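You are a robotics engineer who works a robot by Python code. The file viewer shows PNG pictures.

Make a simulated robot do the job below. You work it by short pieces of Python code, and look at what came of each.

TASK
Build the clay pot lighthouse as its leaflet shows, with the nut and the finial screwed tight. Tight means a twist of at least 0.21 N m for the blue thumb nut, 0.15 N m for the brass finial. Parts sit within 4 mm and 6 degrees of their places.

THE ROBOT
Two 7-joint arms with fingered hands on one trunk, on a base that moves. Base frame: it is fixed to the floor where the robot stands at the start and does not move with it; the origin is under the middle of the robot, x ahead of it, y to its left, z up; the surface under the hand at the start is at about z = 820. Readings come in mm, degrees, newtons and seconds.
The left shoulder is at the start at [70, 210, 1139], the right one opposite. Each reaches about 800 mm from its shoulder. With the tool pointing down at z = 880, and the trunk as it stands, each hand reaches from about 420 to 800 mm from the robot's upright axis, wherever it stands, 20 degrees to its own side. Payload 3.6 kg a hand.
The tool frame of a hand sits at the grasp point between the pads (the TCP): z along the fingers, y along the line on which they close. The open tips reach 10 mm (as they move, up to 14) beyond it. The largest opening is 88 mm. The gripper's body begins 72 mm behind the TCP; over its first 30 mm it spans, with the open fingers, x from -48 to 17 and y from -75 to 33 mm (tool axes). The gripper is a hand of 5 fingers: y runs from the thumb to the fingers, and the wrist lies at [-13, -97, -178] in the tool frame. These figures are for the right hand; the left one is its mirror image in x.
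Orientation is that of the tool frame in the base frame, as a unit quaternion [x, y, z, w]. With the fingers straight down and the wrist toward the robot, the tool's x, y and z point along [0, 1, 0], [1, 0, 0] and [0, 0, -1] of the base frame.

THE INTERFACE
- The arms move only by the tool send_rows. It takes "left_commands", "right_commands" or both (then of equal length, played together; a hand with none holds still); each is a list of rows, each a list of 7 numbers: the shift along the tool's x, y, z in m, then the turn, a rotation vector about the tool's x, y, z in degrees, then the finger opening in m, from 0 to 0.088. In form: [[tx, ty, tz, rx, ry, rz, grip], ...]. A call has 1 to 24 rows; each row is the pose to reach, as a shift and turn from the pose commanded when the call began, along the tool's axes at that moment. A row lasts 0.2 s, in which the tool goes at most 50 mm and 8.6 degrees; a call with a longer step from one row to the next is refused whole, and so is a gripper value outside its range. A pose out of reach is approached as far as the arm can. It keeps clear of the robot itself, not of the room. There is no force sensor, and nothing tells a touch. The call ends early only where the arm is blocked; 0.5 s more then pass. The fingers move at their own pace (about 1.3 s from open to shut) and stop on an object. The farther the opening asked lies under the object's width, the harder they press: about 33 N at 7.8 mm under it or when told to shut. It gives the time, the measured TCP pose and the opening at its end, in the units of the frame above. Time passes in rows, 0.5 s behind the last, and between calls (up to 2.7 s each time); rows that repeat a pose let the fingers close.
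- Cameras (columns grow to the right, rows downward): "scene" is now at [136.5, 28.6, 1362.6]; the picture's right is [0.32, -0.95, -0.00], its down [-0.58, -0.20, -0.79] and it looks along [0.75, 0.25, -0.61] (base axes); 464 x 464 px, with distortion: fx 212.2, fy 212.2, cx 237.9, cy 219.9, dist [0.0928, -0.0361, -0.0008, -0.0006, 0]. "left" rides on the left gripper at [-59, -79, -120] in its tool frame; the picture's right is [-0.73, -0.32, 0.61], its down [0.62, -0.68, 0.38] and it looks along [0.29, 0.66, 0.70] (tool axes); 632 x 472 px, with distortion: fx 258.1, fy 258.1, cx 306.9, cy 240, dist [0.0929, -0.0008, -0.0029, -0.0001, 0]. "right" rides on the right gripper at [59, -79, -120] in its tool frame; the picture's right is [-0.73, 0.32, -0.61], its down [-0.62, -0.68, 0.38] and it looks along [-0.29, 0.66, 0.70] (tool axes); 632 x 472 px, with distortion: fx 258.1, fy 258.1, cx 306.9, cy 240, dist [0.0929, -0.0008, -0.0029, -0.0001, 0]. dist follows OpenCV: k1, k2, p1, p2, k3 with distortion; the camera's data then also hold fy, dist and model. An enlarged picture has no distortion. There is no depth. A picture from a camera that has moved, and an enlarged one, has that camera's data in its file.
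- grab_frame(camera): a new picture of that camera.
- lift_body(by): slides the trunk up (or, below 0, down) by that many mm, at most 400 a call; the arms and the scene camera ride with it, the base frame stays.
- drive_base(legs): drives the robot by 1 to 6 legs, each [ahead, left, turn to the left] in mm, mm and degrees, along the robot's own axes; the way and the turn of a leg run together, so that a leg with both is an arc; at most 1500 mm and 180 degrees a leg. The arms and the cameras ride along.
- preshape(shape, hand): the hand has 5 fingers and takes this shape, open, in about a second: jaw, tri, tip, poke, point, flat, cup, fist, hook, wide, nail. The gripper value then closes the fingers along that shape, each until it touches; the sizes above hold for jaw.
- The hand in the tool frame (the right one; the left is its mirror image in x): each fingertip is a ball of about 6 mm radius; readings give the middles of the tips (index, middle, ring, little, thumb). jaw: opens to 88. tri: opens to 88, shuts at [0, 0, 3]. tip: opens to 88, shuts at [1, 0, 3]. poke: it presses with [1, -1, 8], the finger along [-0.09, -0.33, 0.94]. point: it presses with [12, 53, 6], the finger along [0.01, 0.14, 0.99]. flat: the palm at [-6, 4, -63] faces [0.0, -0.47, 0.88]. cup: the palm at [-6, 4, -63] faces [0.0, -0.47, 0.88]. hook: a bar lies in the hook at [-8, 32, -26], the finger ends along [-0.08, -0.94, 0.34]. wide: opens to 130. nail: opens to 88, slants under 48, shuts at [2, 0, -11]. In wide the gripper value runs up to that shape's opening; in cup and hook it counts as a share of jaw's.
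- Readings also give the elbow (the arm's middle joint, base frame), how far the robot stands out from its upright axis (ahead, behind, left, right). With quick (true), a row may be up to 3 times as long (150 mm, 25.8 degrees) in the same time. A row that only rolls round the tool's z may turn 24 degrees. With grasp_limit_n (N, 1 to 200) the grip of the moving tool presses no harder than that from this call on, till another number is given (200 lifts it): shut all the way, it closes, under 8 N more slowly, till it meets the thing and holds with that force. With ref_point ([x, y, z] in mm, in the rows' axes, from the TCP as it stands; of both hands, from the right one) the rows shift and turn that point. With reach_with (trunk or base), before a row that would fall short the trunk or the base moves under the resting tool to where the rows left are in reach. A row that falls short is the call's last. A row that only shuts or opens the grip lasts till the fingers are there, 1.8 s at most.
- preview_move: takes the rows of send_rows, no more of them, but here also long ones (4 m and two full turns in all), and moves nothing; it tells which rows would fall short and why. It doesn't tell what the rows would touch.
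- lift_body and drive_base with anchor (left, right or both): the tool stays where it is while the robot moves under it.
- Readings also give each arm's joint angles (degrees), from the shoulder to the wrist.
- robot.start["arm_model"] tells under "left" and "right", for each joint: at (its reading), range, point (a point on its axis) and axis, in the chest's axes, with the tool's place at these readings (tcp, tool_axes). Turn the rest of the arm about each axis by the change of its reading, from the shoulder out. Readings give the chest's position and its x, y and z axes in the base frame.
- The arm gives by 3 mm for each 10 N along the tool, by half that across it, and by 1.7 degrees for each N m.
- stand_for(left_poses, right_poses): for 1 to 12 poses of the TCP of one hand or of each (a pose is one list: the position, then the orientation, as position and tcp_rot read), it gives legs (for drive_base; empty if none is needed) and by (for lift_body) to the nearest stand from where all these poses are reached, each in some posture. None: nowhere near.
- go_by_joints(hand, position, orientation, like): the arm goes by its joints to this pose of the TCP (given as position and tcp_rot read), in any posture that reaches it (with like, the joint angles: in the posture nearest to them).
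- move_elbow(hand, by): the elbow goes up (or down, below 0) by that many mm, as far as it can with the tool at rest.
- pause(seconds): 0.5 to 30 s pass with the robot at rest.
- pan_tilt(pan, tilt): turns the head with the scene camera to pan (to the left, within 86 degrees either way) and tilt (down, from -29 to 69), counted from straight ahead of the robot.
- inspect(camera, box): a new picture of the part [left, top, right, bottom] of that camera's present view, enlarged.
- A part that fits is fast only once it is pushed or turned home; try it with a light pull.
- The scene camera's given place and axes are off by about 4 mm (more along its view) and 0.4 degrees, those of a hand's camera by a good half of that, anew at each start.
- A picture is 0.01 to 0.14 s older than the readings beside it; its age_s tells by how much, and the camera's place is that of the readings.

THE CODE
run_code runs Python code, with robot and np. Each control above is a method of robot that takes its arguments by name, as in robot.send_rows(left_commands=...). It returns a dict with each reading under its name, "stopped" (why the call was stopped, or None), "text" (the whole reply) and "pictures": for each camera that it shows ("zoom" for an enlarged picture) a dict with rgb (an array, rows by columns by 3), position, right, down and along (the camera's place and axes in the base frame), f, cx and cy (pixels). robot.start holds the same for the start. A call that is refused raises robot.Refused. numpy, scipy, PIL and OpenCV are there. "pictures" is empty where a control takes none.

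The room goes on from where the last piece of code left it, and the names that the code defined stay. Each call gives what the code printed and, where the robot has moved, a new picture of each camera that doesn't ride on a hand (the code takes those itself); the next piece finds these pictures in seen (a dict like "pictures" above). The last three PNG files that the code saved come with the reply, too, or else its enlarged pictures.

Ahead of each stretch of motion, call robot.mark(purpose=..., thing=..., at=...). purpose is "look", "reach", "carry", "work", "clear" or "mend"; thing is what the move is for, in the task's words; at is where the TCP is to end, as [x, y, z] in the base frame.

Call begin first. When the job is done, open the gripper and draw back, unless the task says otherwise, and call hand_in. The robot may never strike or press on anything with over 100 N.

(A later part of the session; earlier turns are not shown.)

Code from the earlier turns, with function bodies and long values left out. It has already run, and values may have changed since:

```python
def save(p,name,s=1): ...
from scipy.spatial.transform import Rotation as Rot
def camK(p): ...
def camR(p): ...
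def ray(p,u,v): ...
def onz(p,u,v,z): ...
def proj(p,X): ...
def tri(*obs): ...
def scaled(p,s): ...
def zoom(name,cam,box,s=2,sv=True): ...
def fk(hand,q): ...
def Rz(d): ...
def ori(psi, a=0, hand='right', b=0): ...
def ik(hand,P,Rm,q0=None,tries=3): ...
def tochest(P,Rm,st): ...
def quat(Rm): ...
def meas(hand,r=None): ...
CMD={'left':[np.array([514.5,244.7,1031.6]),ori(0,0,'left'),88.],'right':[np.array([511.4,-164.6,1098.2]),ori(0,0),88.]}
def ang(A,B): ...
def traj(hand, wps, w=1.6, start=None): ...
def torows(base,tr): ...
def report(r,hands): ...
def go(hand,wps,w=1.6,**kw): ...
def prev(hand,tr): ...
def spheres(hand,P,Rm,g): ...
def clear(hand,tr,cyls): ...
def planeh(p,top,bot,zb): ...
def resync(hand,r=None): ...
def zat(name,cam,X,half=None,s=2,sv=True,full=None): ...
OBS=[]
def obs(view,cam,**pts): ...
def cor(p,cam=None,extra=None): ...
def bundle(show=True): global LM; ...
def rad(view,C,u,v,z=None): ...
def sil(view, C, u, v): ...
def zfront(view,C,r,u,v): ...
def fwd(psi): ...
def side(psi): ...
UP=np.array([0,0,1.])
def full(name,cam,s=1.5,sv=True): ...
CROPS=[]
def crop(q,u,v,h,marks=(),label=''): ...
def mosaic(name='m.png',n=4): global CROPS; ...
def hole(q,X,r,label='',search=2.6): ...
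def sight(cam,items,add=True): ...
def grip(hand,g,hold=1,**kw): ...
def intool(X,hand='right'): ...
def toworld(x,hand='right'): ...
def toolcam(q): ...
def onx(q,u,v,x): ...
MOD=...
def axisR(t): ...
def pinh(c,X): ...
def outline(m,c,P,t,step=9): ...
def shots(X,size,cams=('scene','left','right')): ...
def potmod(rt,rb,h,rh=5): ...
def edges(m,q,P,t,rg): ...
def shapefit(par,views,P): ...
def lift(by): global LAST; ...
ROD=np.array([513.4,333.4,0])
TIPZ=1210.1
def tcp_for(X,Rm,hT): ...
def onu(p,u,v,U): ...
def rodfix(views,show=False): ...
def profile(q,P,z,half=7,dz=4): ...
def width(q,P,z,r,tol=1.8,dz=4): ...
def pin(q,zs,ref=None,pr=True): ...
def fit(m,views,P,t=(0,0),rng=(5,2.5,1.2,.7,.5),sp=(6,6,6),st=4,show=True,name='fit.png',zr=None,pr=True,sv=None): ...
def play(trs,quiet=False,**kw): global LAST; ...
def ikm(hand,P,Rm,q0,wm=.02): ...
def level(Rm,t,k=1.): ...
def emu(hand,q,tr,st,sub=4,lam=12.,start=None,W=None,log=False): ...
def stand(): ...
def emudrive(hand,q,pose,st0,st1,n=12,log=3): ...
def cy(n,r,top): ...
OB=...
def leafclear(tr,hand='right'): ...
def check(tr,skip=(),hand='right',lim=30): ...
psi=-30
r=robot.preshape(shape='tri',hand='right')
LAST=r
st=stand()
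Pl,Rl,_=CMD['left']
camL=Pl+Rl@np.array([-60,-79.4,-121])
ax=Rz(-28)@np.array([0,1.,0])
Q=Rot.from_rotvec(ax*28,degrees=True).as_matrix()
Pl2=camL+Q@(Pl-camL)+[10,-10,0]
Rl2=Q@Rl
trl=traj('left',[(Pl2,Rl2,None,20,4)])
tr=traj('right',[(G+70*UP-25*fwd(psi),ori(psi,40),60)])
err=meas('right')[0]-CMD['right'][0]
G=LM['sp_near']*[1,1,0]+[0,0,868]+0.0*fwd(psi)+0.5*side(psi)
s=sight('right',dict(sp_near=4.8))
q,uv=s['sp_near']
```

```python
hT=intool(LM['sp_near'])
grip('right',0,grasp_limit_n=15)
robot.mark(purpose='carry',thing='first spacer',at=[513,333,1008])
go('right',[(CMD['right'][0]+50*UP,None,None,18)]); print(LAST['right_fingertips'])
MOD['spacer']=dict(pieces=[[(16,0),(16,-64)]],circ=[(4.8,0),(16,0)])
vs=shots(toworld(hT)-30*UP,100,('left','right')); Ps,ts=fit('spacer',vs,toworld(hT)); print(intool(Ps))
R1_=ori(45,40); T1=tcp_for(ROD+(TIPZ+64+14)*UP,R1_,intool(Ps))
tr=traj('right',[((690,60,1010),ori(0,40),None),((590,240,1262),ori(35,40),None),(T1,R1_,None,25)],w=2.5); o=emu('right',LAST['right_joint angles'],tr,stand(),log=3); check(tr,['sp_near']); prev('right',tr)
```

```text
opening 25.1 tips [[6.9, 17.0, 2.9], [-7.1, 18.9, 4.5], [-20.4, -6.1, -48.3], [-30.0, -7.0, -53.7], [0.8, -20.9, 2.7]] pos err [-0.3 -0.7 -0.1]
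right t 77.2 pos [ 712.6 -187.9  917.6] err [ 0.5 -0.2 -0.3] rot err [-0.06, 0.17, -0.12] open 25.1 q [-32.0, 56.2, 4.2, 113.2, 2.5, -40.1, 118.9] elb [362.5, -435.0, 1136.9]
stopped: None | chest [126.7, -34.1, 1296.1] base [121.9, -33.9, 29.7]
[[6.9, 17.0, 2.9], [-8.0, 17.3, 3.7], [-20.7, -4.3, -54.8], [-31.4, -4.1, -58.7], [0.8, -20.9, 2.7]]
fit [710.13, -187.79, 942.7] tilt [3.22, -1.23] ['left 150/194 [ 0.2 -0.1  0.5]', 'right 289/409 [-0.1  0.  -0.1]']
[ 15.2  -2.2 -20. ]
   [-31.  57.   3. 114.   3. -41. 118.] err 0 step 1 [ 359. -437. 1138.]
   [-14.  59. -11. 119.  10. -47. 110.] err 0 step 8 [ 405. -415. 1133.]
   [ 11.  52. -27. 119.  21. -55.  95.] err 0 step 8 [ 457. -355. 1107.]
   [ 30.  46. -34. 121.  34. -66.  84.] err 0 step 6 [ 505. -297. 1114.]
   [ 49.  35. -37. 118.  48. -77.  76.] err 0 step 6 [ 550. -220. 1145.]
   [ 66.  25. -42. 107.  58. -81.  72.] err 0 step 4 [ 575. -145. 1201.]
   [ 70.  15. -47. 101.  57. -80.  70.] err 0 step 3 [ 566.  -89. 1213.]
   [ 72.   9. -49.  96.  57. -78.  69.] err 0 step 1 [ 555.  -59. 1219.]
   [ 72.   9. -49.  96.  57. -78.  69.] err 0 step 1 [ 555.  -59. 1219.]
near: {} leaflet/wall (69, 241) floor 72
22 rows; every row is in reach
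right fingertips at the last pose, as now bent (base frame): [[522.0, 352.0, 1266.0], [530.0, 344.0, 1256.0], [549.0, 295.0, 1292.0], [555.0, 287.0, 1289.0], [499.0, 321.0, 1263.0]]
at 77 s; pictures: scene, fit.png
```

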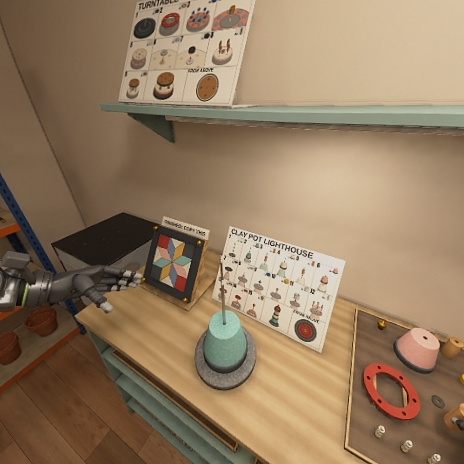

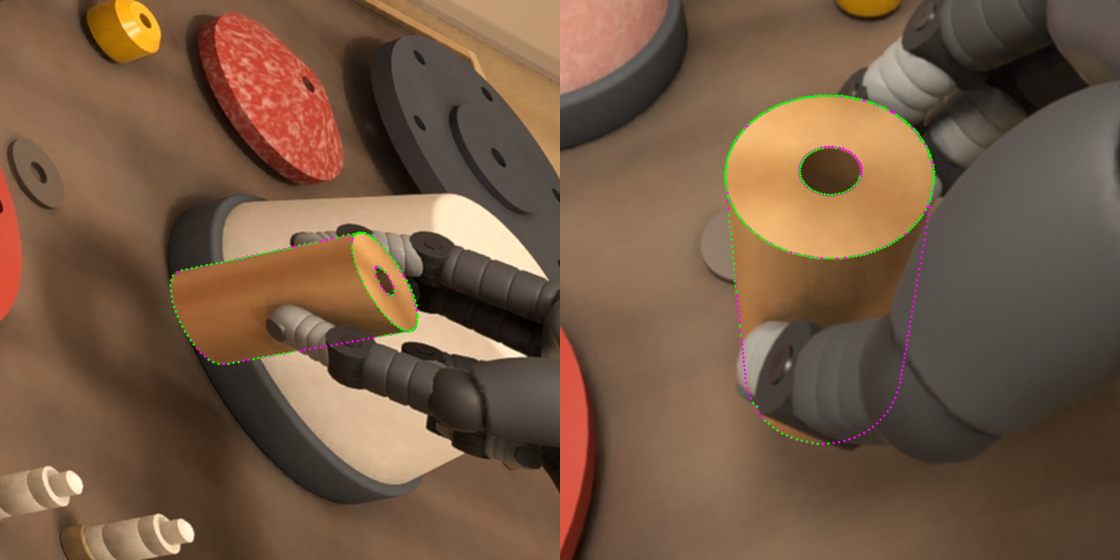

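```python
hT=intool(Ps); Rlev=level(CMD['right'][1],ts)
def yaw(Rm,ps): y=Rm[:,1]; return Rz(ps-np.degrees(np.arctan2(y[1],y[0])))@Rm
def prevx(hand,tr): print(len(tr),'rows;',robot.preview_move(**{hand+'_commands':torows(CMD[hand],tr[:23]+tr[23:][-1:])})['text'].split('\n')[0])
R1_=yaw(Rlev,48); T1=tcp_for(ROD+(TIPZ+64+14)*UP,R1_,hT)
tr=traj('right',[((690,60,1010),yaw(Rlev,0),None),((590,240,1268),yaw(Rlev,37),None),(T1,R1_,None,25)],w=2.5); prevx('right',tr)
play({'right':tr})
def rodviews(X,size,zs=(1150,1160,1170,1180),cams=('scene','left','right')):
    vs=shots(X,size,cams); ref=shots(ROD+np.mean(zs)*UP,80,cams)
    return [pin(q,zs,rf) for q,rf in zip(vs,ref)]
vs=rodviews(ROD+1240*UP,130); Ps,ts=fit('spacer',vs,toworld(hT),sv=[[.2]*3,[.2]*3,[.8]*3]); print(intool(Ps),'bottom',Ps+axisR(ts)@[0,0,-64]-ROD)
```

```text
22 rows; every row is in reach
right t 82.6 pos [ 516.9  333.5 1263.2] err [ 1.6 -1.5  0.2] rot err [0.11, -0.1, -0.06] open 24.1 q [85.7, 16.9, -66.1, 95.0, 69.8, -65.0, 71.6] elb [582.0, -87.4, 1288.5]
stopped: None | chest [126.8, -31.4, 1297.0] base [121.9, -33.9, 29.7]
pin scene -0.36 n 4 spread 0.05
pin left 0.35 n 4 spread 0.03
pin failed right [[1.77, 2.17], [1.67, 2.07], [0.02, 0.42], [0.02, 0.42]]
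fit [514.54, 334.0, 1288.34] tilt [1.37, 2.32] ['scene 183/234 [-0.2  0.1 -0.3]', 'left 81/162 [0.1 0.  0.4]', 'right 227/331 [ 2.3 -1.6 -1.1]']
[ 16.7  -0.9 -19. ] bottom [  -1.5    2.1 1224.4]
at 83 s; pictures: scene, fit.png
```

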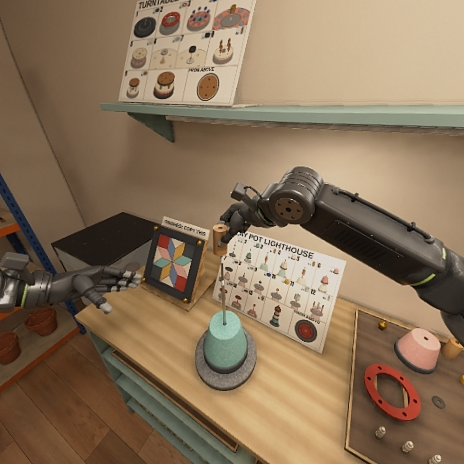

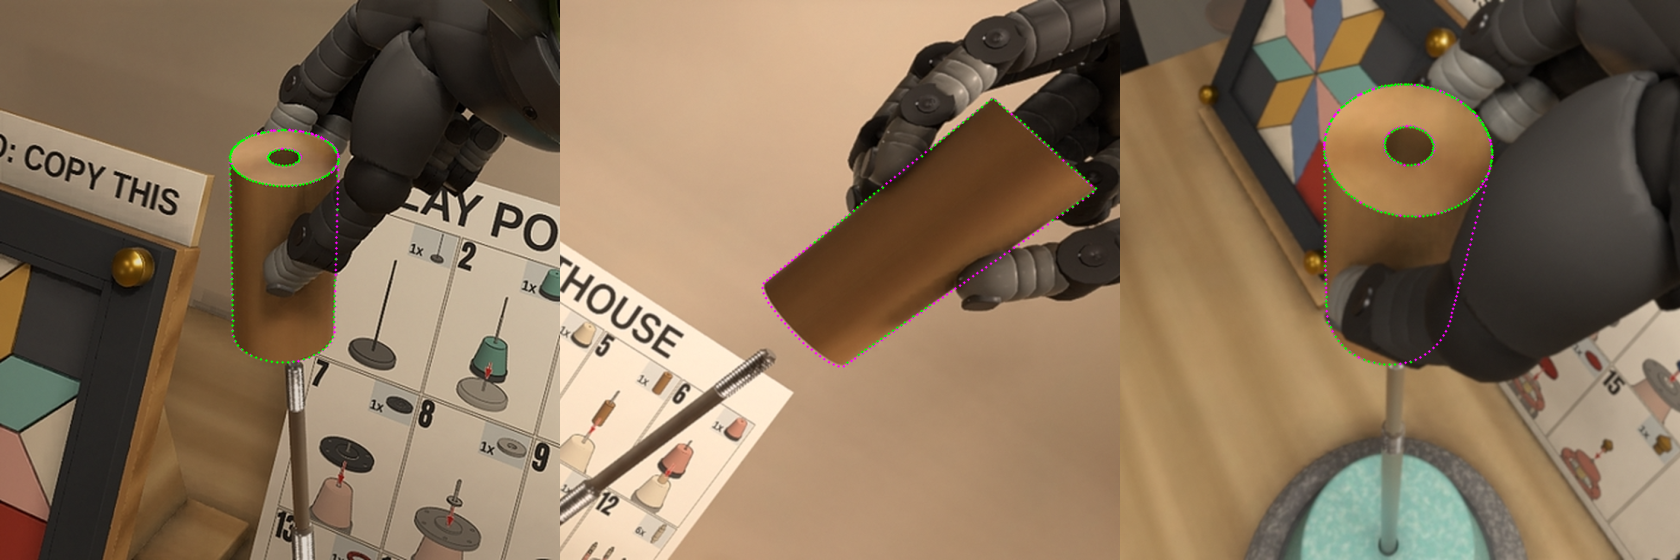

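```python
def align(P,t,below,dz,k=1.,tgt=None):
    # new commanded pose that levels the held part and brings its point 'below' under the top face on to the rod, dz lower
    B=P+axisR(t)@[0,0,-below]; Q=Rot.from_rotvec(-k*np.array([t[0],t[1],0]),degrees=True).as_matrix(); p,_=meas('right'); Pc,Rc,_=CMD['right']
    tg_=ROD if tgt is None else tgt; B2=np.array([tg_[0],tg_[1],B[2]-dz]); return Pc+(B2+Q@(p-B)-p),Q@Rc
P,Rn=align(Ps,ts,64,8)
go('right',[(P,Rn,None,5,1.5)])
hT=np.array([16.7,-.9,-19])
vs=rodviews(ROD+1235*UP,130,cams=('scene','left')); Ps,ts=fit('spacer',vs,toworld(hT),sv=[[.2]*3,[.2]*3]); print(intool(Ps),'bottom',Ps+axisR(ts)@[0,0,-64]-ROD)
```

```text
right t 83.6 pos [ 516.7  333.1 1257.5] err [ 1.6 -0.7  2.3] rot err [0.16, -0.1, 0.16] open 24.1 q [86.1, 16.6, -67.2, 95.3, 68.9, -65.9, 70.9] elb [582.5, -85.1, 1288.8]
stopped: None | chest [126.8, -31.4, 1297.0] base [121.9, -33.9, 29.7]
pin scene -0.35 n 4 spread 0.05
pin left 0.35 n 4 spread 0.05
fit [513.37, 333.3, 1282.07] tilt [-0.06, 0.47] ['scene 154/234 [-0.1 -0.1 -0.3]', 'left 61/161 [0.1 0.1 0.3]']
[ 15.9  -1.5 -18.9] bottom [  -0.6   -0.2 1218.1]
at 84 s; pictures: scene, fit.png
```

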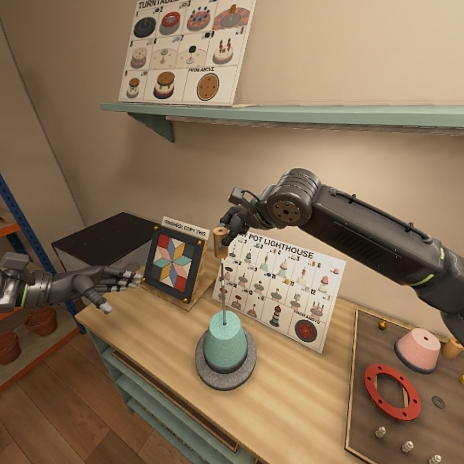

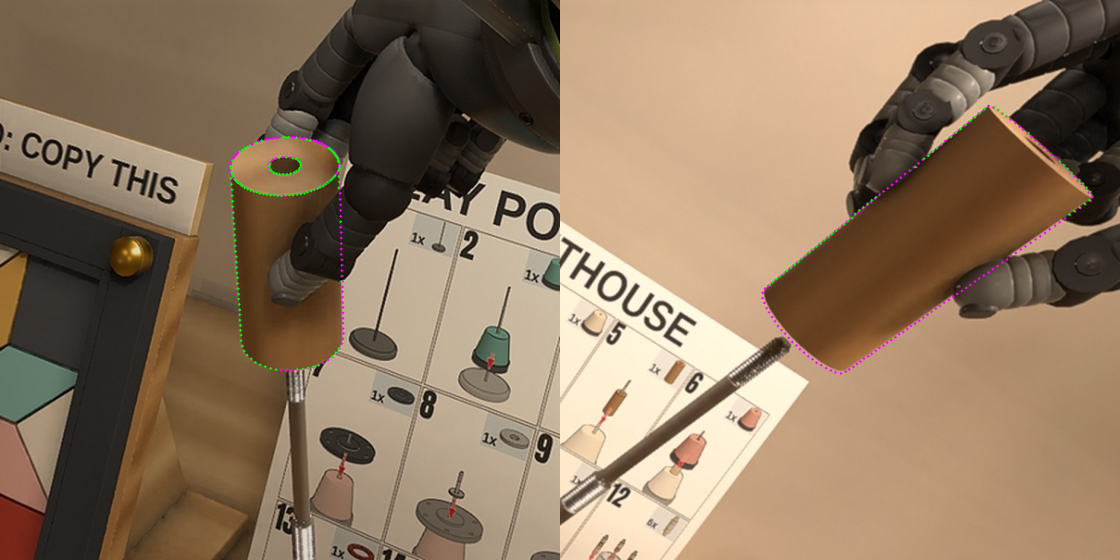

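```python
P=CMD['right'][0]+[.4,.15,0]
go('right',[(P-4*UP,None,None,4),(P-18*UP,None,None,7),(P-76*UP,None,None,18),(P-92*UP,None,None,7),(P-125*UP,None,None,16)])
hT=intool(Ps-125*UP)
vs=rodviews(ROD+1130*UP,130,zs=(1030,1045,1060),cams=('scene','left')); Ps,ts=fit('spacer',vs,Ps-125*UP,sv=[[.2]*3,[.2]*3]); print(intool(Ps),'bottom',Ps+axisR(ts)@[0,0,-64]-ROD)
for c in('scene','left','right'): q=zat('tip_'+c,c,ROD+TIPZ*UP,sv=False); u,v=proj(cor(q),ROD+TIPZ*UP)[0]; crop(q,u,v,75 if c!='right' else 300,[((u,v),(0,255,255))],'%s %.0f %.0f'%(c,u,v))
mosaic()
```

```text
right t 86.7 pos [ 517.4  331.6 1131. ] err [ 1.9 -2.4  0.8] rot err [0.04, -0.1, 0.23] open 24.7 q [72.5, 18.9, -73.9, 97.9, 55.6, -55.8, 72.0] elb [574.9, -100.9, 1217.2]
stopped: None | chest [127.8, -30.8, 1300.1] base [121.9, -33.9, 29.7]
pin scene -0.38 n 3 spread 0.15
pin left 0.15 n 3 spread 0.08
fit [514.1, 332.62, 1157.23] tilt [0.68, 0.47] ['scene 154/199 [-0.3 -0.1 -0.4]', 'left 119/293 [0.3 0.1 0.4]']
[ 17.2  -0.9 -20. ] bottom [   0.2   -0.  1093.2]
at 87 s; pictures: scene, fit.png, m.png
```

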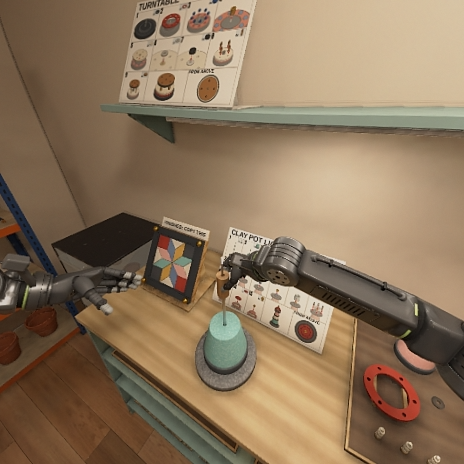

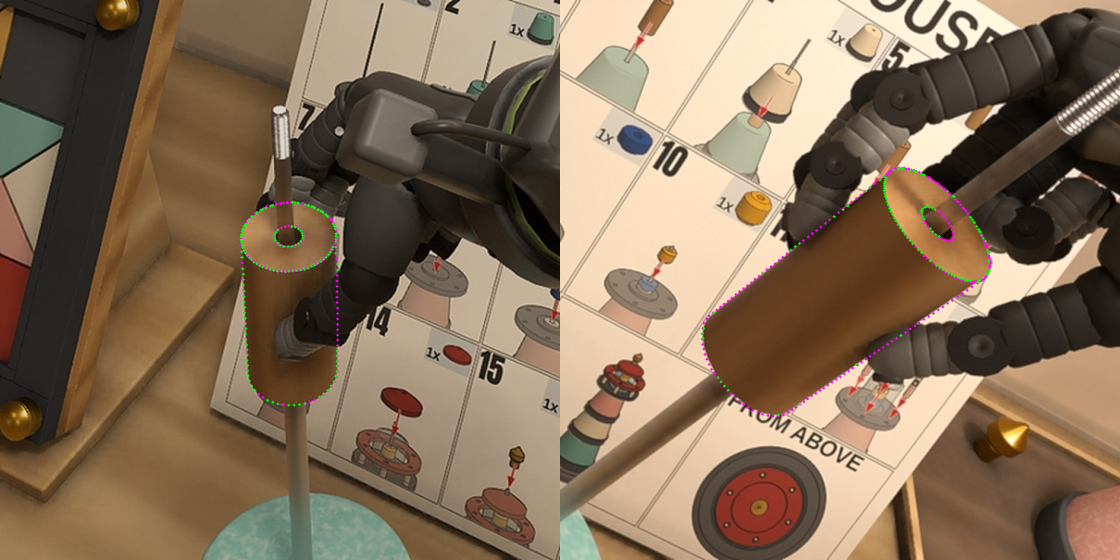

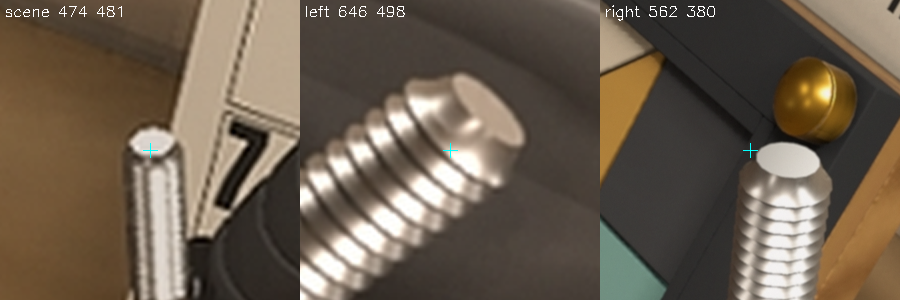

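```python
obs('tip_scene','scene',tip=(475,476.5)); obs('tip_left','left',tip=(665,477.5)); obs('tip_right','right',tip=(638,398))
zb=Ps[2]-64
P=CMD['right'][0]; d=zb-968+0.8
go('right',[(P-(d-10)*UP,None,None,22),(P-d*UP,None,None,5)])
vs=shots(ROD+1000*UP,130,('scene','left')); Ps,ts=fit('spacer',vs,ROD+1032*UP); print(intool(Ps))
KK=bundle(show=['tip','foot','cream'])
```

```text
right t 88.6 pos [ 516.8  333.3 1006.3] err [ 1.3 -0.7  2.1] rot err [0.25, -0.17, 0.16] open 24.5 q [61.6, 18.2, -80.6, 90.8, 45.2, -43.0, 71.0] elb [555.3, -105.2, 1159.7]
stopped: None | chest [126.5, -30.9, 1297.6] base [121.9, -33.9, 29.7]
fit [515.53, 332.58, 1031.88] tilt [0.27, 0.36] ['scene 126/171 [-0.7  1.  -0.8]', 'left 192/300 [ 0.5 -0.7  0.5]']
[ 14.7  -0.8 -21. ]
rms px 0.48 worst [('finial', 'r1', [1.0, -2.0]), ('peg', 'h1', [-2.0, -1.0]), ('finial', 't2', [0.0, 2.0]), ('peg', 't1', [1.0, 1.0])]
scene [-1.96, 0.22, 5.12, 0.25, -0.01, 0.13] +- [1.33, 1.13, 1.3, 0.1, 0.11, 0.09]
left [-0.38, -0.23, 0.8, 0.1, -0.04, -0.34] +- [1.33, 1.06, 1.1, 0.11, 0.11, 0.13]
right [1.72, 3.23, -2.4, 0.1, 0.22, 0.07] +- [0.73, 0.81, 1.41, 0.09, 0.1, 0.09]
cream [ 776.8 -302.4  922.6] +- [1.4 0.8 1.3]
foot [515.  332.5 848.2] +- [1.3 1.1 1.9]
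tip [ 515.6  332.9 1210. ] +- [0.8 1.  1.1]
at 89 s; pictures: scene, fit.png
```

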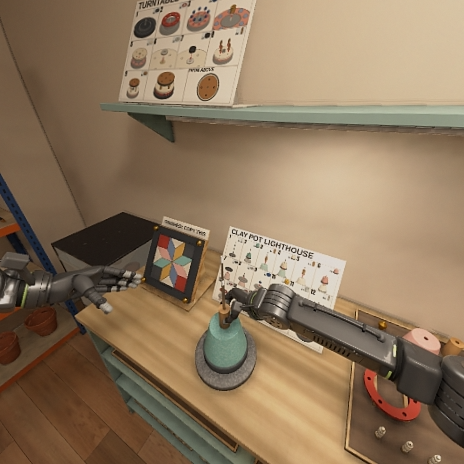

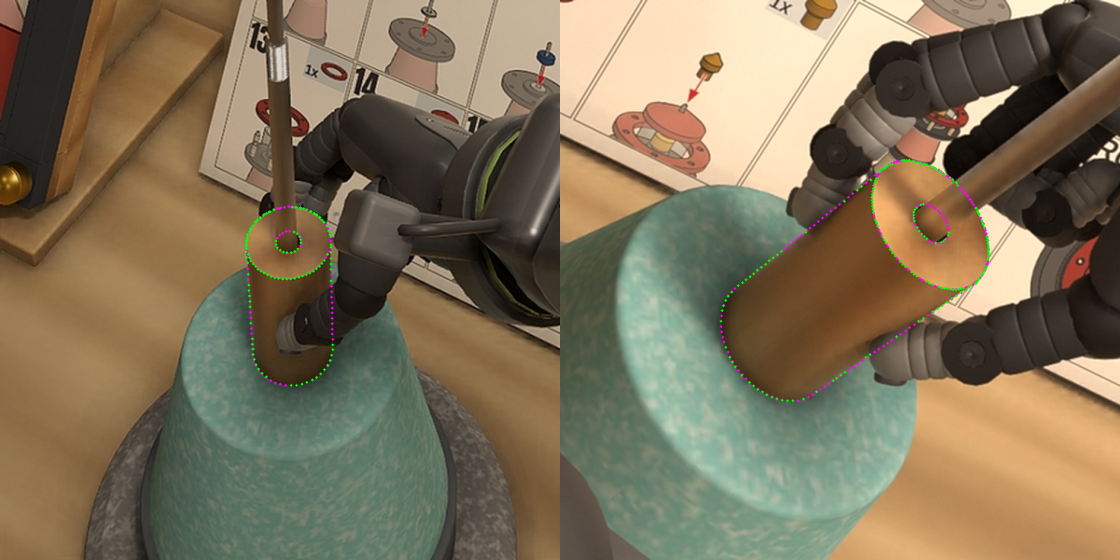

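```python
ROD=np.array([515.4,332.8,0]); TIPZ=1210.0
del OB['sp_near']; OB['rod']=(*ROD[:2],4,820,1210); OB['sp1']=(*ROD[:2],16,820,1032)
def rebase(hand='right'): CMD[hand][0]=meas(hand)[0]
rebase()
robot.mark(purpose='clear',thing='first spacer',at=list(CMD['right'][0]-80*fwd(48)))
grip('right',56,grasp_limit_n=25)
P=CMD['right'][0]; psi=-35; G=LM['cream']-15*UP+3*fwd(psi)+1*side(psi)
tr=traj('right',[(P-25*fwd(48)+6*UP,None,60,18),(P-85*fwd(48)-30*side(48)+10*UP,None,70,35),((680,0,1010),ori(0,33),88),(G+55*UP-15*fwd(psi),ori(psi,32),88)]); check(tr); prevx('right',tr)
o=emu('right',LAST['right_joint angles'],tr+traj('right',[(G,None,None,20)],start=list(tr[-1])),stand(),log=4)
s_=[G,ori(psi,32),60]; tr2=traj('right',[(G+70*UP,None,None,20),((700,-20,1060),ori(0,32),None,36),((600,210,1305),ori(35,32),None,36),(ROD+1315*UP,ori(48,32),None,25),(ROD+1020*UP,None,None,40)],start=s_,w=3); print('carry'); emu('right',o[-1][0],tr2,stand(),start=s_,log=4);
```

```text
opening 54.5 tips [[7.0, 32.2, 3.2], [-8.7, 34.0, 4.2], [-21.8, -5.8, -46.8], [-31.7, -7.5, -52.1], [0.3, -34.3, 2.1]] pos err [ 0.7  0.6 -1.1]
near: {'cream': 23, 'rod': 24, 'tower': 20, 'sp1': 12} leaflet/wall (61, 220) floor 116
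20 rows; every row is in reach
   [ 62.  19. -81.  91.  46. -43.  70.] err 0 step 1 [ 552. -115. 1161.]
   [ 60.  39. -78. 106.  48. -42.  71.] err 0 step 6 [ 564. -219. 1174.]
   [ 47.  62. -69. 121.  29. -48.  98.] err 0 step 6 [ 526. -343. 1192.]
   [ 37.  82. -65. 123.  19. -44. 121.] err 0 step 5 [ 477. -420. 1252.]
   [ 31.  95. -71. 112.   9. -32. 143.] err 0 step 5 [ 444. -447. 1303.]
   [ 31.  96. -75. 101.   6. -26. 152.] err 0 step 1 [ 441. -449. 1306.]
   [ 30.  88. -76.  93.  -1. -27. 158.] err 0 step 1 [ 458. -436. 1266.]
   [ 30.  88. -76.  93.  -1. -27. 158.] err 0 step 1 [ 458. -436. 1266.]
carry
   [ 30.  88. -76.  94.  -0. -27. 157.] err 0 step 1 [ 458. -437. 1269.]
   [ 32.  96. -72. 103.  13. -28. 144.] err 0 step 4 [ 442. -448. 1306.]
   [ 34.  94. -64. 117.  23. -36. 126.] err 0 step 5 [ 448. -445. 1302.]
   [ 41.  81. -58. 124.  35. -48. 105.] err 0 step 5 [ 484. -415. 1255.]
   [ 57.  67. -54. 126.  52. -64.  89.] err 0 step 4 [ 532. -356. 1233.]
   [ 74.  47. -53. 118.  65. -77.  79.] err 0 step 5 [ 580. -257. 1252.]
   [ 85.  29. -55. 103.  71. -80.  71.] err 0 step 4 [ 591. -156. 1292.]
   [ 88.  15. -58.  93.  70. -78.  68.] err 0 step 3 [ 575.  -81. 1304.]
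   [ 76.  15. -65.  97.  60. -68.  69.] err 0 step 4 [ 570.  -85. 1238.]
   [ 62.  17. -73.  94.  47. -53.  68.] err 0 step 3 [ 550. -105. 1163.]
   [ 59.  17. -75.  92.  45. -50.  67.] err 0 step 1 [ 544. -106. 1150.]
at 90 s; pictures: scene
```

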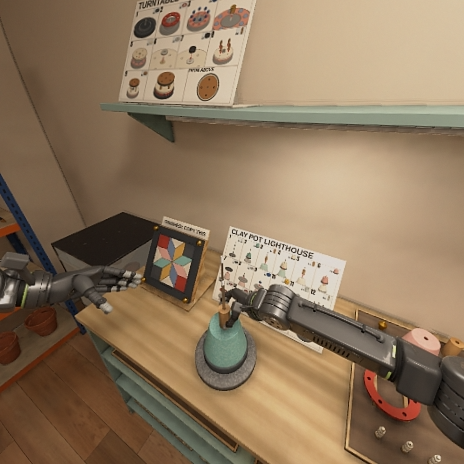

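```python
psi=-20; G=LM['cream']-15*UP+3*fwd(psi)+1*side(psi)
tr=traj('right',[(P-25*fwd(48)+6*UP,None,60,18),(P-85*fwd(48)-30*side(48)+10*UP,None,70,35),((690,0,1000),ori(10,33),88),(G+55*UP-15*fwd(psi),ori(psi,32),88)]); check(tr); prevx('right',tr)
robot.mark(purpose='reach',thing='cream pot',at=list(G))
play({'right':tr})
r=robot.preshape(shape='wide',hand='right'); LAST=r; CMD['right'][2]=130
sight('right',dict(cream=5,roof=3.6,lamp=3.3,sp_far=4.8,gal=4.8)); mosaic()
bundle(show=['cream']);
```

```text
near: {'cream': 23, 'rod': 24, 'tower': 20, 'sp1': 12} leaflet/wall (50, 210) floor 116
20 rows; every row is in reach
right t 95.0 pos [ 774.5 -315.8  959.1] err [ 0.8 -1.8 -3.5] rot err [0.2, 0.23, 0.17] open 83.6 q [37.4, 96.5, -81.4, 93.7, -2.3, -7.8, 149.5] elb [442.0, -450.5, 1303.9]
stopped: None | chest [126.5, -33.4, 1296.6] base [121.9, -33.9, 29.7]
rms px 2.54 worst [('gal', 'v20', [3.0, -38.0]), ('roof', 'v17', [-1.0, 8.0]), ('gal', 'v1', [1.0, 3.0]), ('finial', 'r1', [1.0, -2.0])]
scene [-2.13, -1.1, 5.32, 0.18, -0.04, 0.17] +- [1.22, 1.09, 1.28, 0.1, 0.11, 0.09]
left [0.42, -0.74, 0.32, 0.11, -0.1, -0.34] +- [1.33, 1.04, 1.08, 0.11, 0.11, 0.13]
right [0.57, 2.29, -2.6, 0.07, 0.51, 0.03] +- [0.61, 0.77, 1.32, 0.08, 0.09, 0.08]
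cream [ 777.9 -302.8  922.3] +- [1.1 0.7 1.3]
at 96 s; pictures: scene, m.png
```

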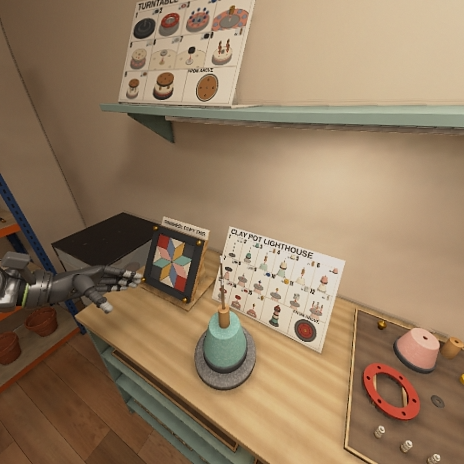

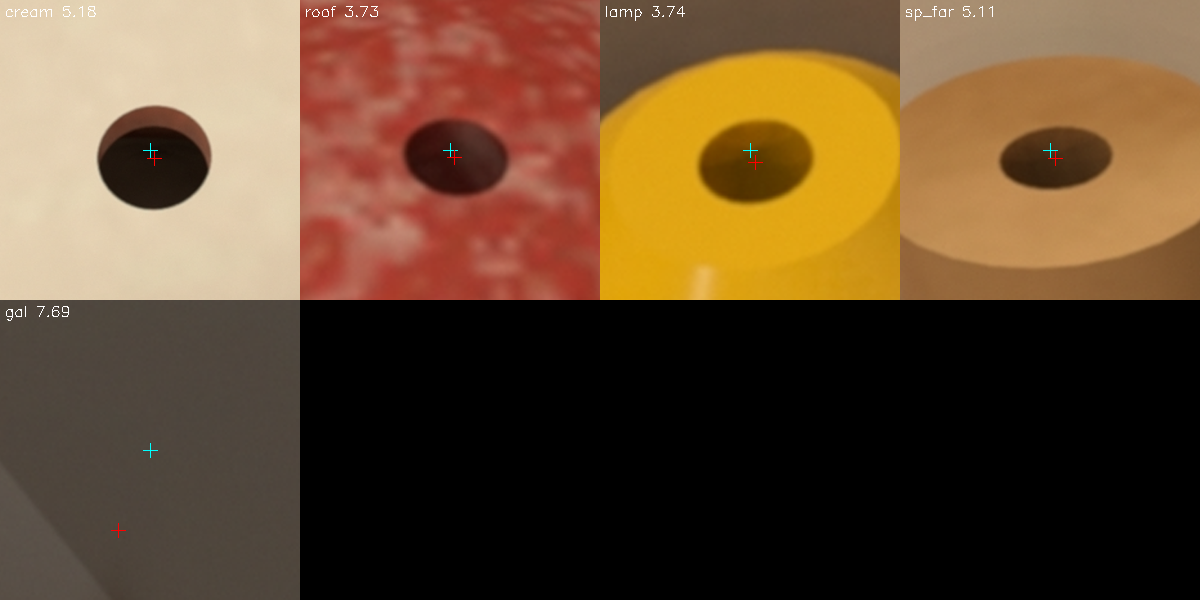

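```python
OBS[:]=[o for o in OBS if o[5]!='v20']; bundle(show=['cream','tip'])
CMD['right'][1]=Rot.from_rotvec([.2,.1,.1],degrees=True).as_matrix()@CMD['right'][1]; rebase()
G=LM['cream']-15.5*UP+3*fwd(psi)+1*side(psi)
go('right',[(G,ori(psi,32),106,16)])
s=sight('right',dict(cream=5)); CROPS.clear(); bundle(show=['cream']); hT=intool(LM['cream']); print(hT)
grip('right',55,hold=2)
robot.mark(purpose='carry',thing='cream pot',at=[515,333,1021])
go('right',[(CMD['right'][0]+22*UP,None,None,7)]); print(LAST['right_fingertips'])
vs=shots(toworld(hT)-35*UP,140,('left','right')); Pc_,tc=fit('cream',vs,toworld(hT)-2*UP); print(intool(Pc_))
```

```text
rms px 0.48 worst [('finial', 'r1', [1.0, -2.0]), ('peg', 'h1', [-2.0, -1.0]), ('finial', 't2', [0.0, 2.0]), ('lamp', 't2', [1.0, -0.0])]
scene [-1.9, 0.01, 5.31, 0.24, 0.01, 0.14] +- [1.22, 1.08, 1.27, 0.1, 0.11, 0.09]
left [-0.32, -0.48, 1.07, 0.08, -0.03, -0.34] +- [1.32, 1.03, 1.07, 0.11, 0.11, 0.13]
right [1.95, 3.06, -2.18, 0.09, 0.22, 0.08] +- [0.61, 0.76, 1.29, 0.08, 0.09, 0.08]
cream [ 776.7 -302.8  922.6] +- [1.1 0.6 1.3]
tip [ 515.8  332.9 1210. ] +- [0.8 1.  1.1]
right t 98.1 pos [ 779.3 -300.   907.7] err [0.6 0.3 0.6] rot err [-0.06, -0.05, -0.19] open 103.6 q [42.4, 88.2, -90.5, 87.8, -22.9, -11.6, 169.6] elb [465.0, -435.7, 1267.2]
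stopped: None | chest [126.5, -33.5, 1296.6] base [121.9, -33.9, 29.7]
rms px 0.48 worst [('finial', 'r1', [1.0, -2.0]), ('peg', 'h1', [-2.0, -1.0]), ('finial', 't2', [0.0, 2.0]), ('lamp', 't2', [1.0, -0.0])]
scene [-1.37, 0.29, 5.02, 0.23, -0.04, 0.13] +- [1.21, 1.07, 1.27, 0.1, 0.11, 0.09]
left [-0.35, -0.08, 0.85, 0.09, -0.02, -0.34] +- [1.32, 1.03, 1.07, 0.11, 0.11, 0.13]
right [2.08, 3.54, -2.7, 0.09, 0.17, 0.08] +- [0.6, 0.75, 1.31, 0.08, 0.08, 0.08]
cream [ 776.  -302.2  922.8] +- [1.1 0.6 1.3]
[  5.3  -2.3 -14.5]
opening 75.3 tips [[6.2, 40.1, 3.6], [-8.8, 44.2, 2.7], [-22.7, 43.6, 0.0], [-35.9, 36.5, -10.2], [0.0, -44.7, 2.7]] pos err [-2.7  1.5  0.5]
right t 101.0 pos [ 778.4 -299.4  928.4] err [-0.3  0.9 -0.7] rot err [-0.06, -0.05, -0.19] open 75.4 q [43.8, 91.3, -89.2, 91.4, -9.5, -11.3, 155.8] elb [458.3, -440.9, 1284.6]
stopped: None | chest [128.4, -34.5, 1298.1] base [121.9, -33.9, 29.7]
[[5.0, 41.3, 3.2], [-9.4, 44.5, 3.0], [-22.7, 43.6, 0.0], [-35.1, 34.8, -9.6], [0.0, -44.7, 2.7]]
fit [774.48, -302.77, 943.03] tilt [0.9, 0.04] ['left 177/216 [-1.7  0.4 -1.6]', 'right 194/298 [ 0.3 -0.1  0.3]']
[  3.9  -2.5 -14.8]
at 101 s; pictures: scene, fit.png
```

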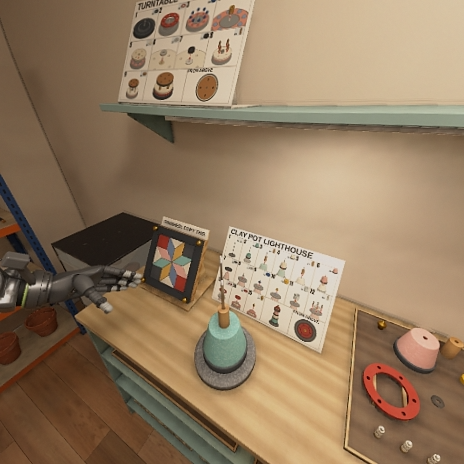

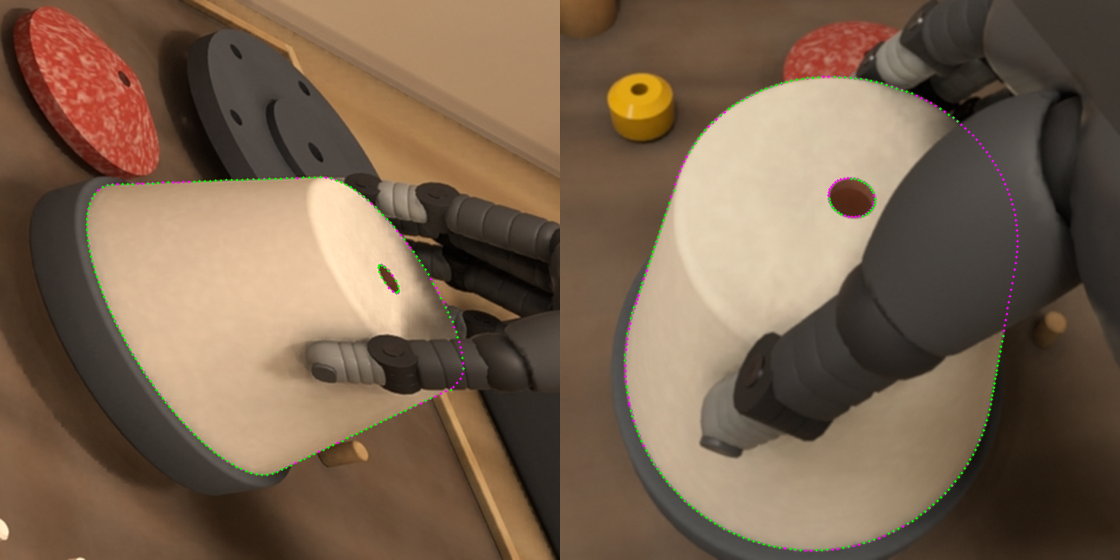

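```python
hT=intool(Pc_); Rlev=level(CMD['right'][1],tc); P=CMD['right'][0]
R1_=yaw(Rlev,48); T1=tcp_for(ROD+(TIPZ+95+22)*UP,R1_,hT)
tr=traj('right',[(P+55*UP,None,None,20),((690,-20,1070),yaw(Rlev,5),None,36),((600,200,1300),yaw(Rlev,36),None,36),(T1,R1_,None,26)],w=3)
o=emu('right',LAST['right_joint angles'],tr,stand(),log=4); print(max(x[2] for x in o),max(x[1] for x in o)); prevx('right',tr)
print('rim z near rod',[round(p[2]-82) for p,R,g in tr if np.linalg.norm(p[:2]-ROD[:2])<90])
assert max(x[2] for x in o)<9 and max(x[1] for x in o)<2
play({'right':tr[:24]+([] if len(tr)<=24 else tr[24:])})
T2=CMD['right'][0]+(tcp_for(ROD+(TIPZ+15)*UP,meas('right')[1],hT)-meas('right')[0])
go('right',[(T2,None,None,22)],w=2)
vs=rodviews(ROD+1185*UP,160,zs=(1050,1065,1080),cams=('scene','left'))+shots(ROD+1185*UP,140,('right',)); Pc_,tc=fit('cream',vs,toworld(hT),sv=[[.2]*3,[.2]*3,[1]*3]); print(intool(Pc_),Pc_-ROD)
```

```text
[ 44.  92. -89.  92.  -7. -11. 153.] err 0 step 3 [ 449. -444. 1285.]
   [ 36.  98. -74. 103.  21. -15. 125.] err 0 step 5 [ 434. -453. 1317.]
   [ 35.  95. -62. 119.  33. -30. 109.] err 0 step 4 [ 447. -445. 1305.]
   [ 44.  79. -55. 127.  43. -51.  94.] err 0 step 5 [ 492. -406. 1250.]
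   [ 61.  61. -52. 126.  58. -69.  82.] err 0 step 5 [ 548. -329. 1233.]
   [ 78.  40. -52. 113.  68. -80.  74.] err 0 step 5 [ 589. -217. 1266.]
   [ 87.  23. -57. 100.  70. -80.  71.] err 0 step 4 [ 587. -125. 1298.]
   [ 90.  10. -59.  88.  69. -77.  67.] err 0 step 2 [ 565.  -57. 1312.]
   [ 90.   9. -59.  87.  69. -77.  67.] err 0 step 1 [ 563.  -53. 1313.]
8.762954175445767 0.001912803240199407
30 rows; every row is in reach
rim z near rod [1224, 1225, 1227, 1229, 1230, 1230]
right t 109.3 pos [ 515.   340.9 1310.9] err [ 1.1  3.3 -1.4] rot err [0.06, -0.1, -0.12] open 80.3 q [98.7, 14.0, -71.8, 88.2, 78.7, -67.0, 70.1] elb [575.8, -73.3, 1353.4]
stopped: None | chest [127.6, -31.3, 1296.9] base [121.9, -33.9, 29.7]
right t 111.1 pos [ 512.8  337.3 1211.6] err [-0.1  3.  -0.1] rot err [0.06, -0.1, -0.12] open 80.3 q [89.2, 17.6, -78.0, 96.3, 68.2, -59.5, 75.1] elb [584.4, -88.6, 1296.7]
stopped: None | chest [127.7, -31.4, 1296.4] base [121.9, -33.9, 29.7]
pin scene 0.47 n 1 spread 0.0
pin left 0.82 n 3 spread 0.02
fit [516.48, 332.23, 1224.86] tilt [0.53, 2.04] ['scene 173/231 [-0.1 -0.3 -0. ]', 'left 199/245 [0.1 0.3 0. ]', 'right 224/305 [-0.9 -0.3  0.9]']
[  1.6  -1.2 -14.5] [   1.1   -0.6 1224.9]
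at 111 s; pictures: scene, fit.png
```

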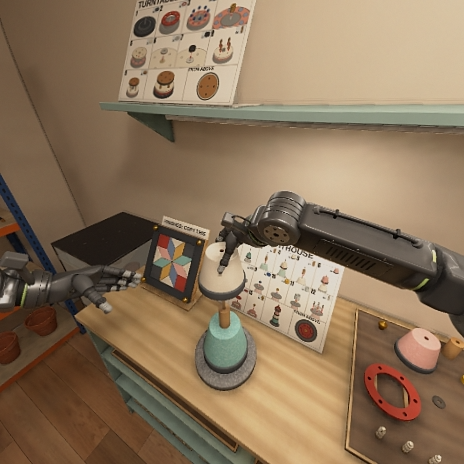

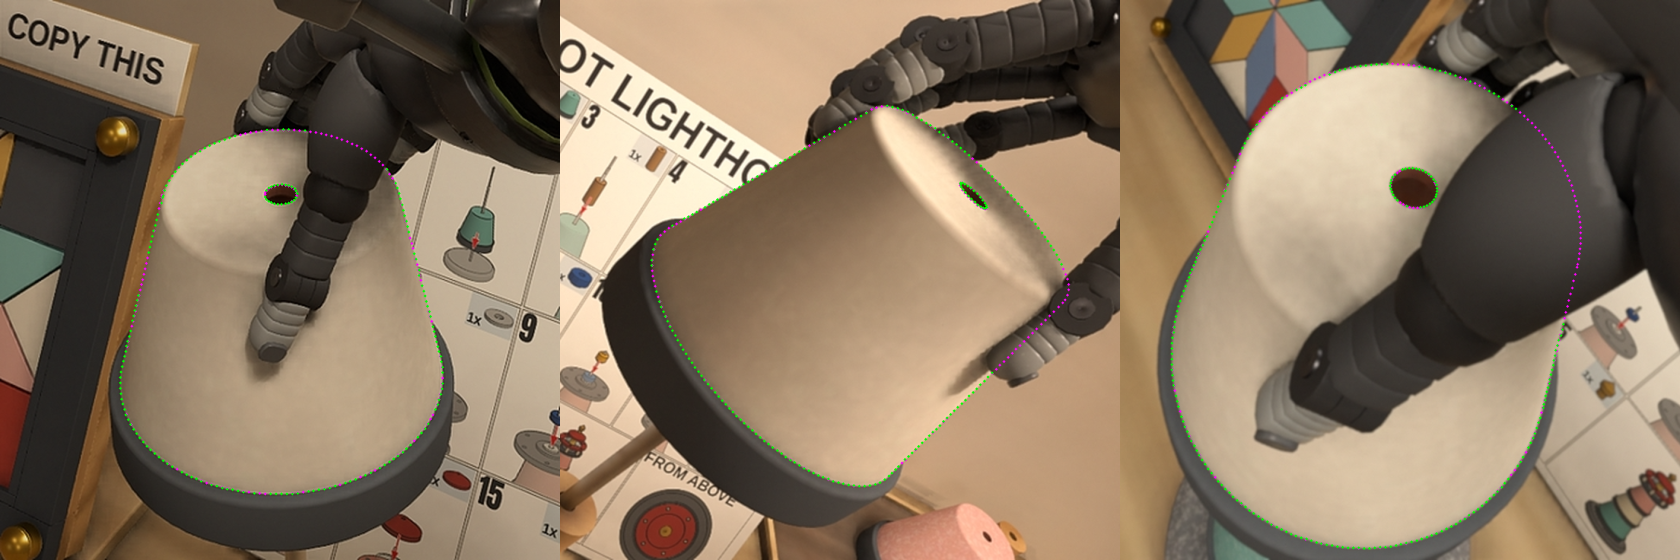

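```python
P,Rn=align(Pc_,tc,4,5); hT=intool(Pc_)
go('right',[(P,Rn,None,4,1.5),(P-22*UP,None,None,7),(P-75*UP,None,None,18),(P-90*UP,None,None,7),(P-138*UP,None,None,18)])
vs=rodviews(ROD+1050*UP,170,zs=(1150,1160,1175,1185),cams=('scene','left'))+shots(ROD+1050*UP,140,('right',)); Pc_,tc=fit('cream',vs,toworld(hT),sv=[[.3]*3,[.3]*3,[1]*3]); print(intool(Pc_),Pc_-ROD)
```

```text
right t 114.4 pos [ 511.   337.3 1067.6] err [-1.3  2.5 -1. ] rot err [-0.03, 0.24, 0.01] open 80.4 q [75.5, 17.6, -87.2, 95.5, 50.0, -49.1, 79.2] elb [577.0, -91.1, 1223.5]
stopped: None | chest [127.2, -30.4, 1297.5] base [121.9, -33.9, 29.7]
pin scene 0.37 n 4 spread 0.07
pin left 1.09 n 4 spread 0.07
fit [514.77, 332.18, 1080.76] tilt [0.02, 0.97] ['scene 149/204 [-0.1 -0.3 -0. ]', 'left 172/245 [ 0.2  0.4 -0. ]', 'right 176/280 [-0.3 -0.9  0.2]']
[  1.1  -1.  -14.5] [  -0.6   -0.6 1080.8]
at 114 s; pictures: scene, fit.png
```

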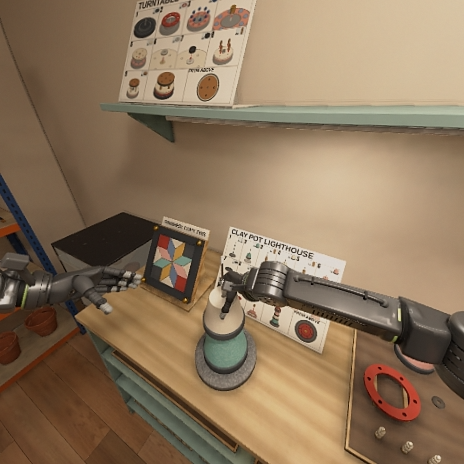

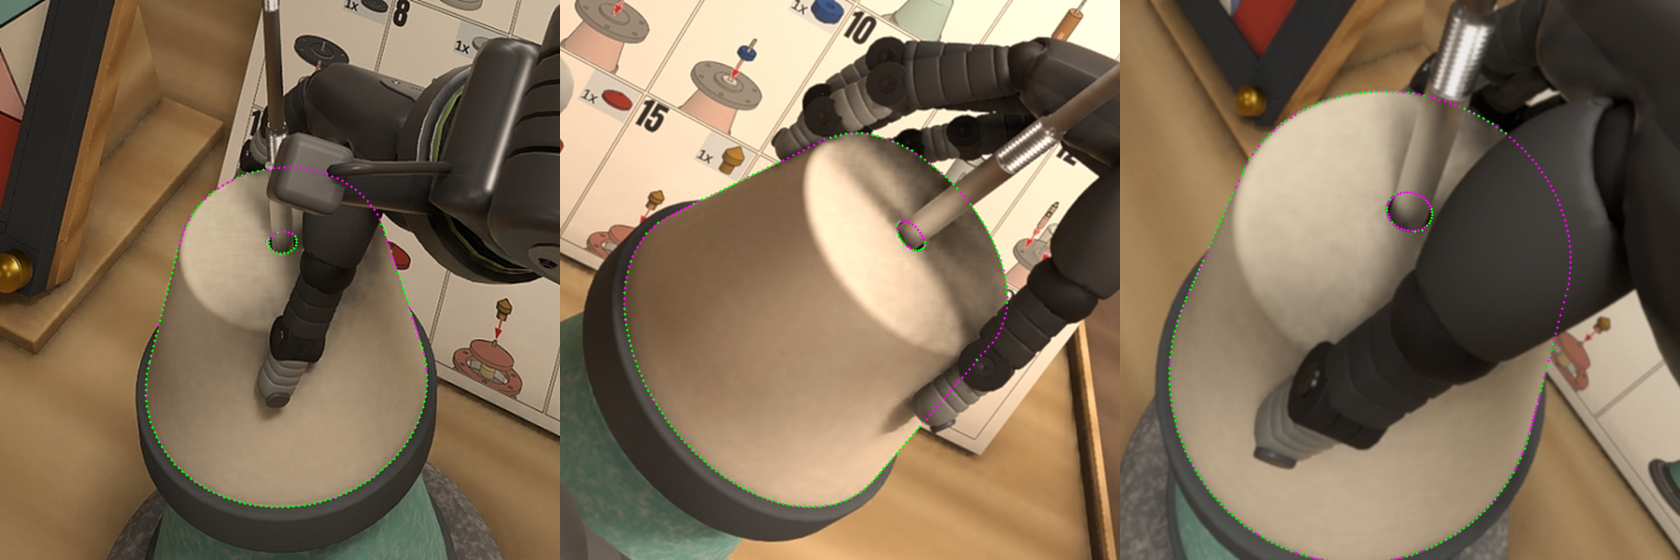

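```python
hT=intool(Pc_); P,Rn=align(Pc_,tc,4,12); D=Pc_[2]-1035.3-12
go('right',[(P,Rn,None,12,1.5),(P-(D-8)*UP,None,None,14),(P-D*UP,None,None,4)])
vs=shots(ROD+1000*UP,170); Pc_,tc=fit('cream',vs,toworld(hT)); print(intool(Pc_),hT,LAST['right_fingertips'])
```

```text
right t 116.2 pos [ 512.4  337.  1024.7] err [-0.7  1.6  1.6] rot err [-0.26, -0.06, -0.09] open 80.1 q [70.9, 16.6, -88.7, 92.3, 44.5, -46.1, 78.9] elb [567.3, -90.3, 1201.6]
stopped: None | chest [127.0, -31.7, 1298.0] base [121.8, -33.9, 29.7]
fit [515.63, 332.36, 1038.37] tilt [-0.06, -0.02] ['scene 150/199 [-0.7  0.   0.1]', 'left 155/247 [ 0.7  0.9 -0.9]', 'right 153/251 [-0.1 -0.4  0.4]']
[  1.7  -0.9 -14.7] [  1.1  -1.  -14.5] [[5.3, 38.9, 3.1], [-9.1, 42.5, 3.5], [-23.2, 41.5, -0.1], [-35.1, 34.8, -9.6], [0.3, -46.4, 3.2]]
at 116 s; pictures: scene, fit.png
```

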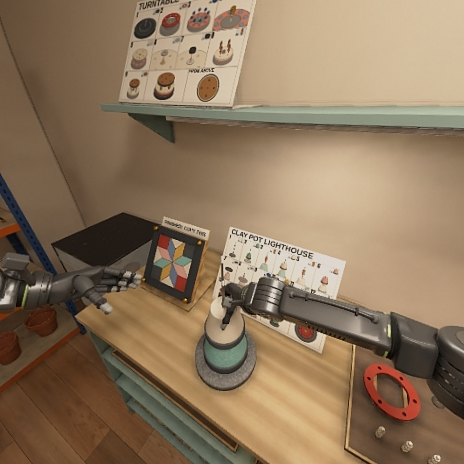

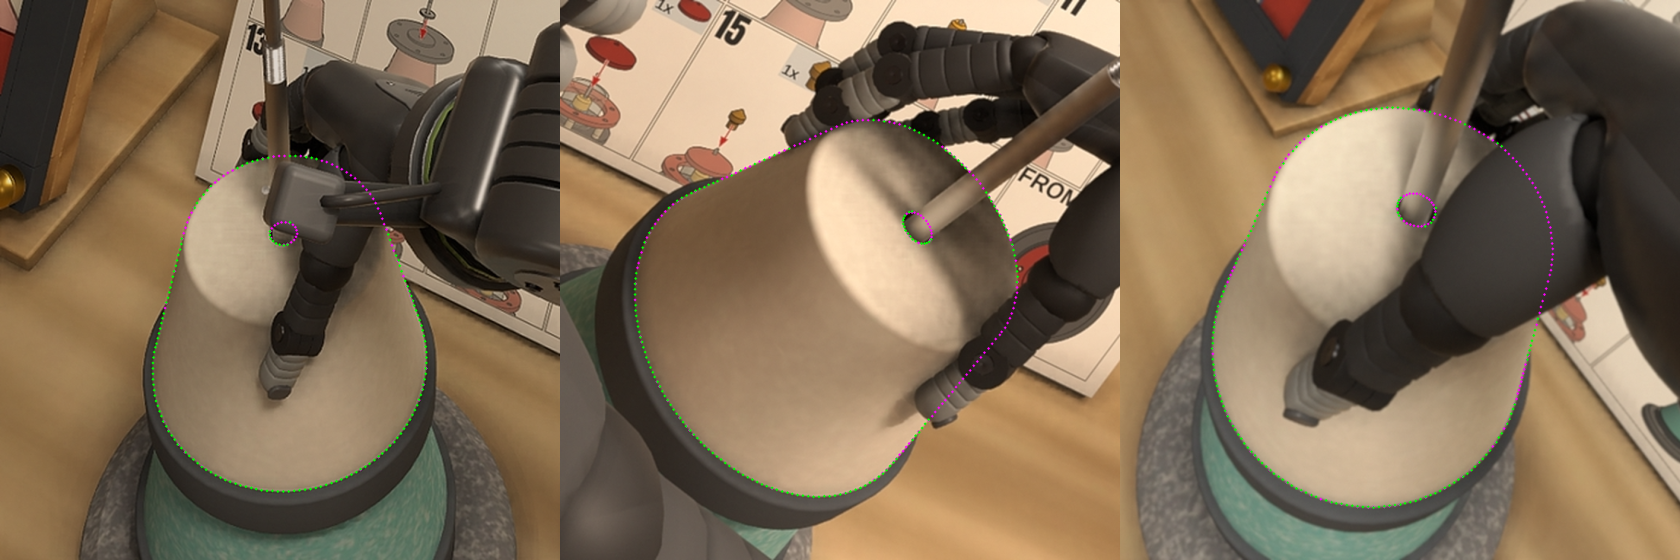

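```python
for k in('cream','creamlow','sp1'): del OB[k]
OB['tower2']=(*ROD[:2],41,820,1038); OB['tower']=(*ROD[:2],58,820,965)
rebase()
robot.mark(purpose='clear',thing='cream pot',at=list(CMD['right'][0]-90*fwd(48)))
grip('right',104)
P=CMD['right'][0]; psi=-48; G=LM['sp_far']*[1,1,0]+[0,0,869]-1.5*fwd(psi)+1*side(psi)
tr=traj('right',[(P-22*fwd(48)+22*UP,None,None,18),(P-85*fwd(48)-30*side(48)+25*UP,None,None,35),((720,-40,1030),ori(0,40),88),(G+75*UP-35*fwd(psi),ori(psi,45),70)]); tr2=traj('right',[(G,None,54,20)],start=list(tr[-1])); check(tr+tr2); prevx('right',tr+tr2)
o=emu('right',LAST['right_joint angles'],tr+tr2,stand(),log=4)
```

```text
opening 102.6 tips [[5.1, 56.4, -1.8], [-9.0, 57.2, -0.5], [-23.0, 57.8, -4.2], [-35.1, 50.0, -18.3], [2.8, -58.3, -3.5]] pos err [ 1.2  0.3 -3.1]
near: {'pink': 18, 'pinklow': 15, 'sp_far': 8, 'rod': 16, 'tower2': 7} leaflet/wall (51, 36) floor 18
27 rows; every row is in reach
   [ 71.  17. -89.  93.  45. -46.  79.] err 0 step 1 [ 564.  -97. 1201.]
   [ 72.  35. -88. 106.  49. -45.  76.] err 0 step 6 [ 582. -189. 1219.]
   [ 63.  61. -82. 119.  36. -41.  93.] err 0 step 6 [ 547. -326. 1221.]
   [ 53.  80. -78. 117.  28. -32. 113.] err 0 step 5 [ 492. -407. 1254.]
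   [ 46.  76. -74.  97.  13. -33. 138.] err 0 step 6 [ 497. -397. 1234.]
   [ 47.  63. -72.  68.  13. -34. 146.] err 0 step 4 [ 522. -350. 1194.]
   [ 46.  51. -72.  48.   8. -26. 148.] err 0 step 7 [ 535. -294. 1155.]
   [ 47.  44. -72.  36.   6. -20. 148.] err 0 step 4 [ 538. -260. 1141.]
at 118 s; pictures: scene
```

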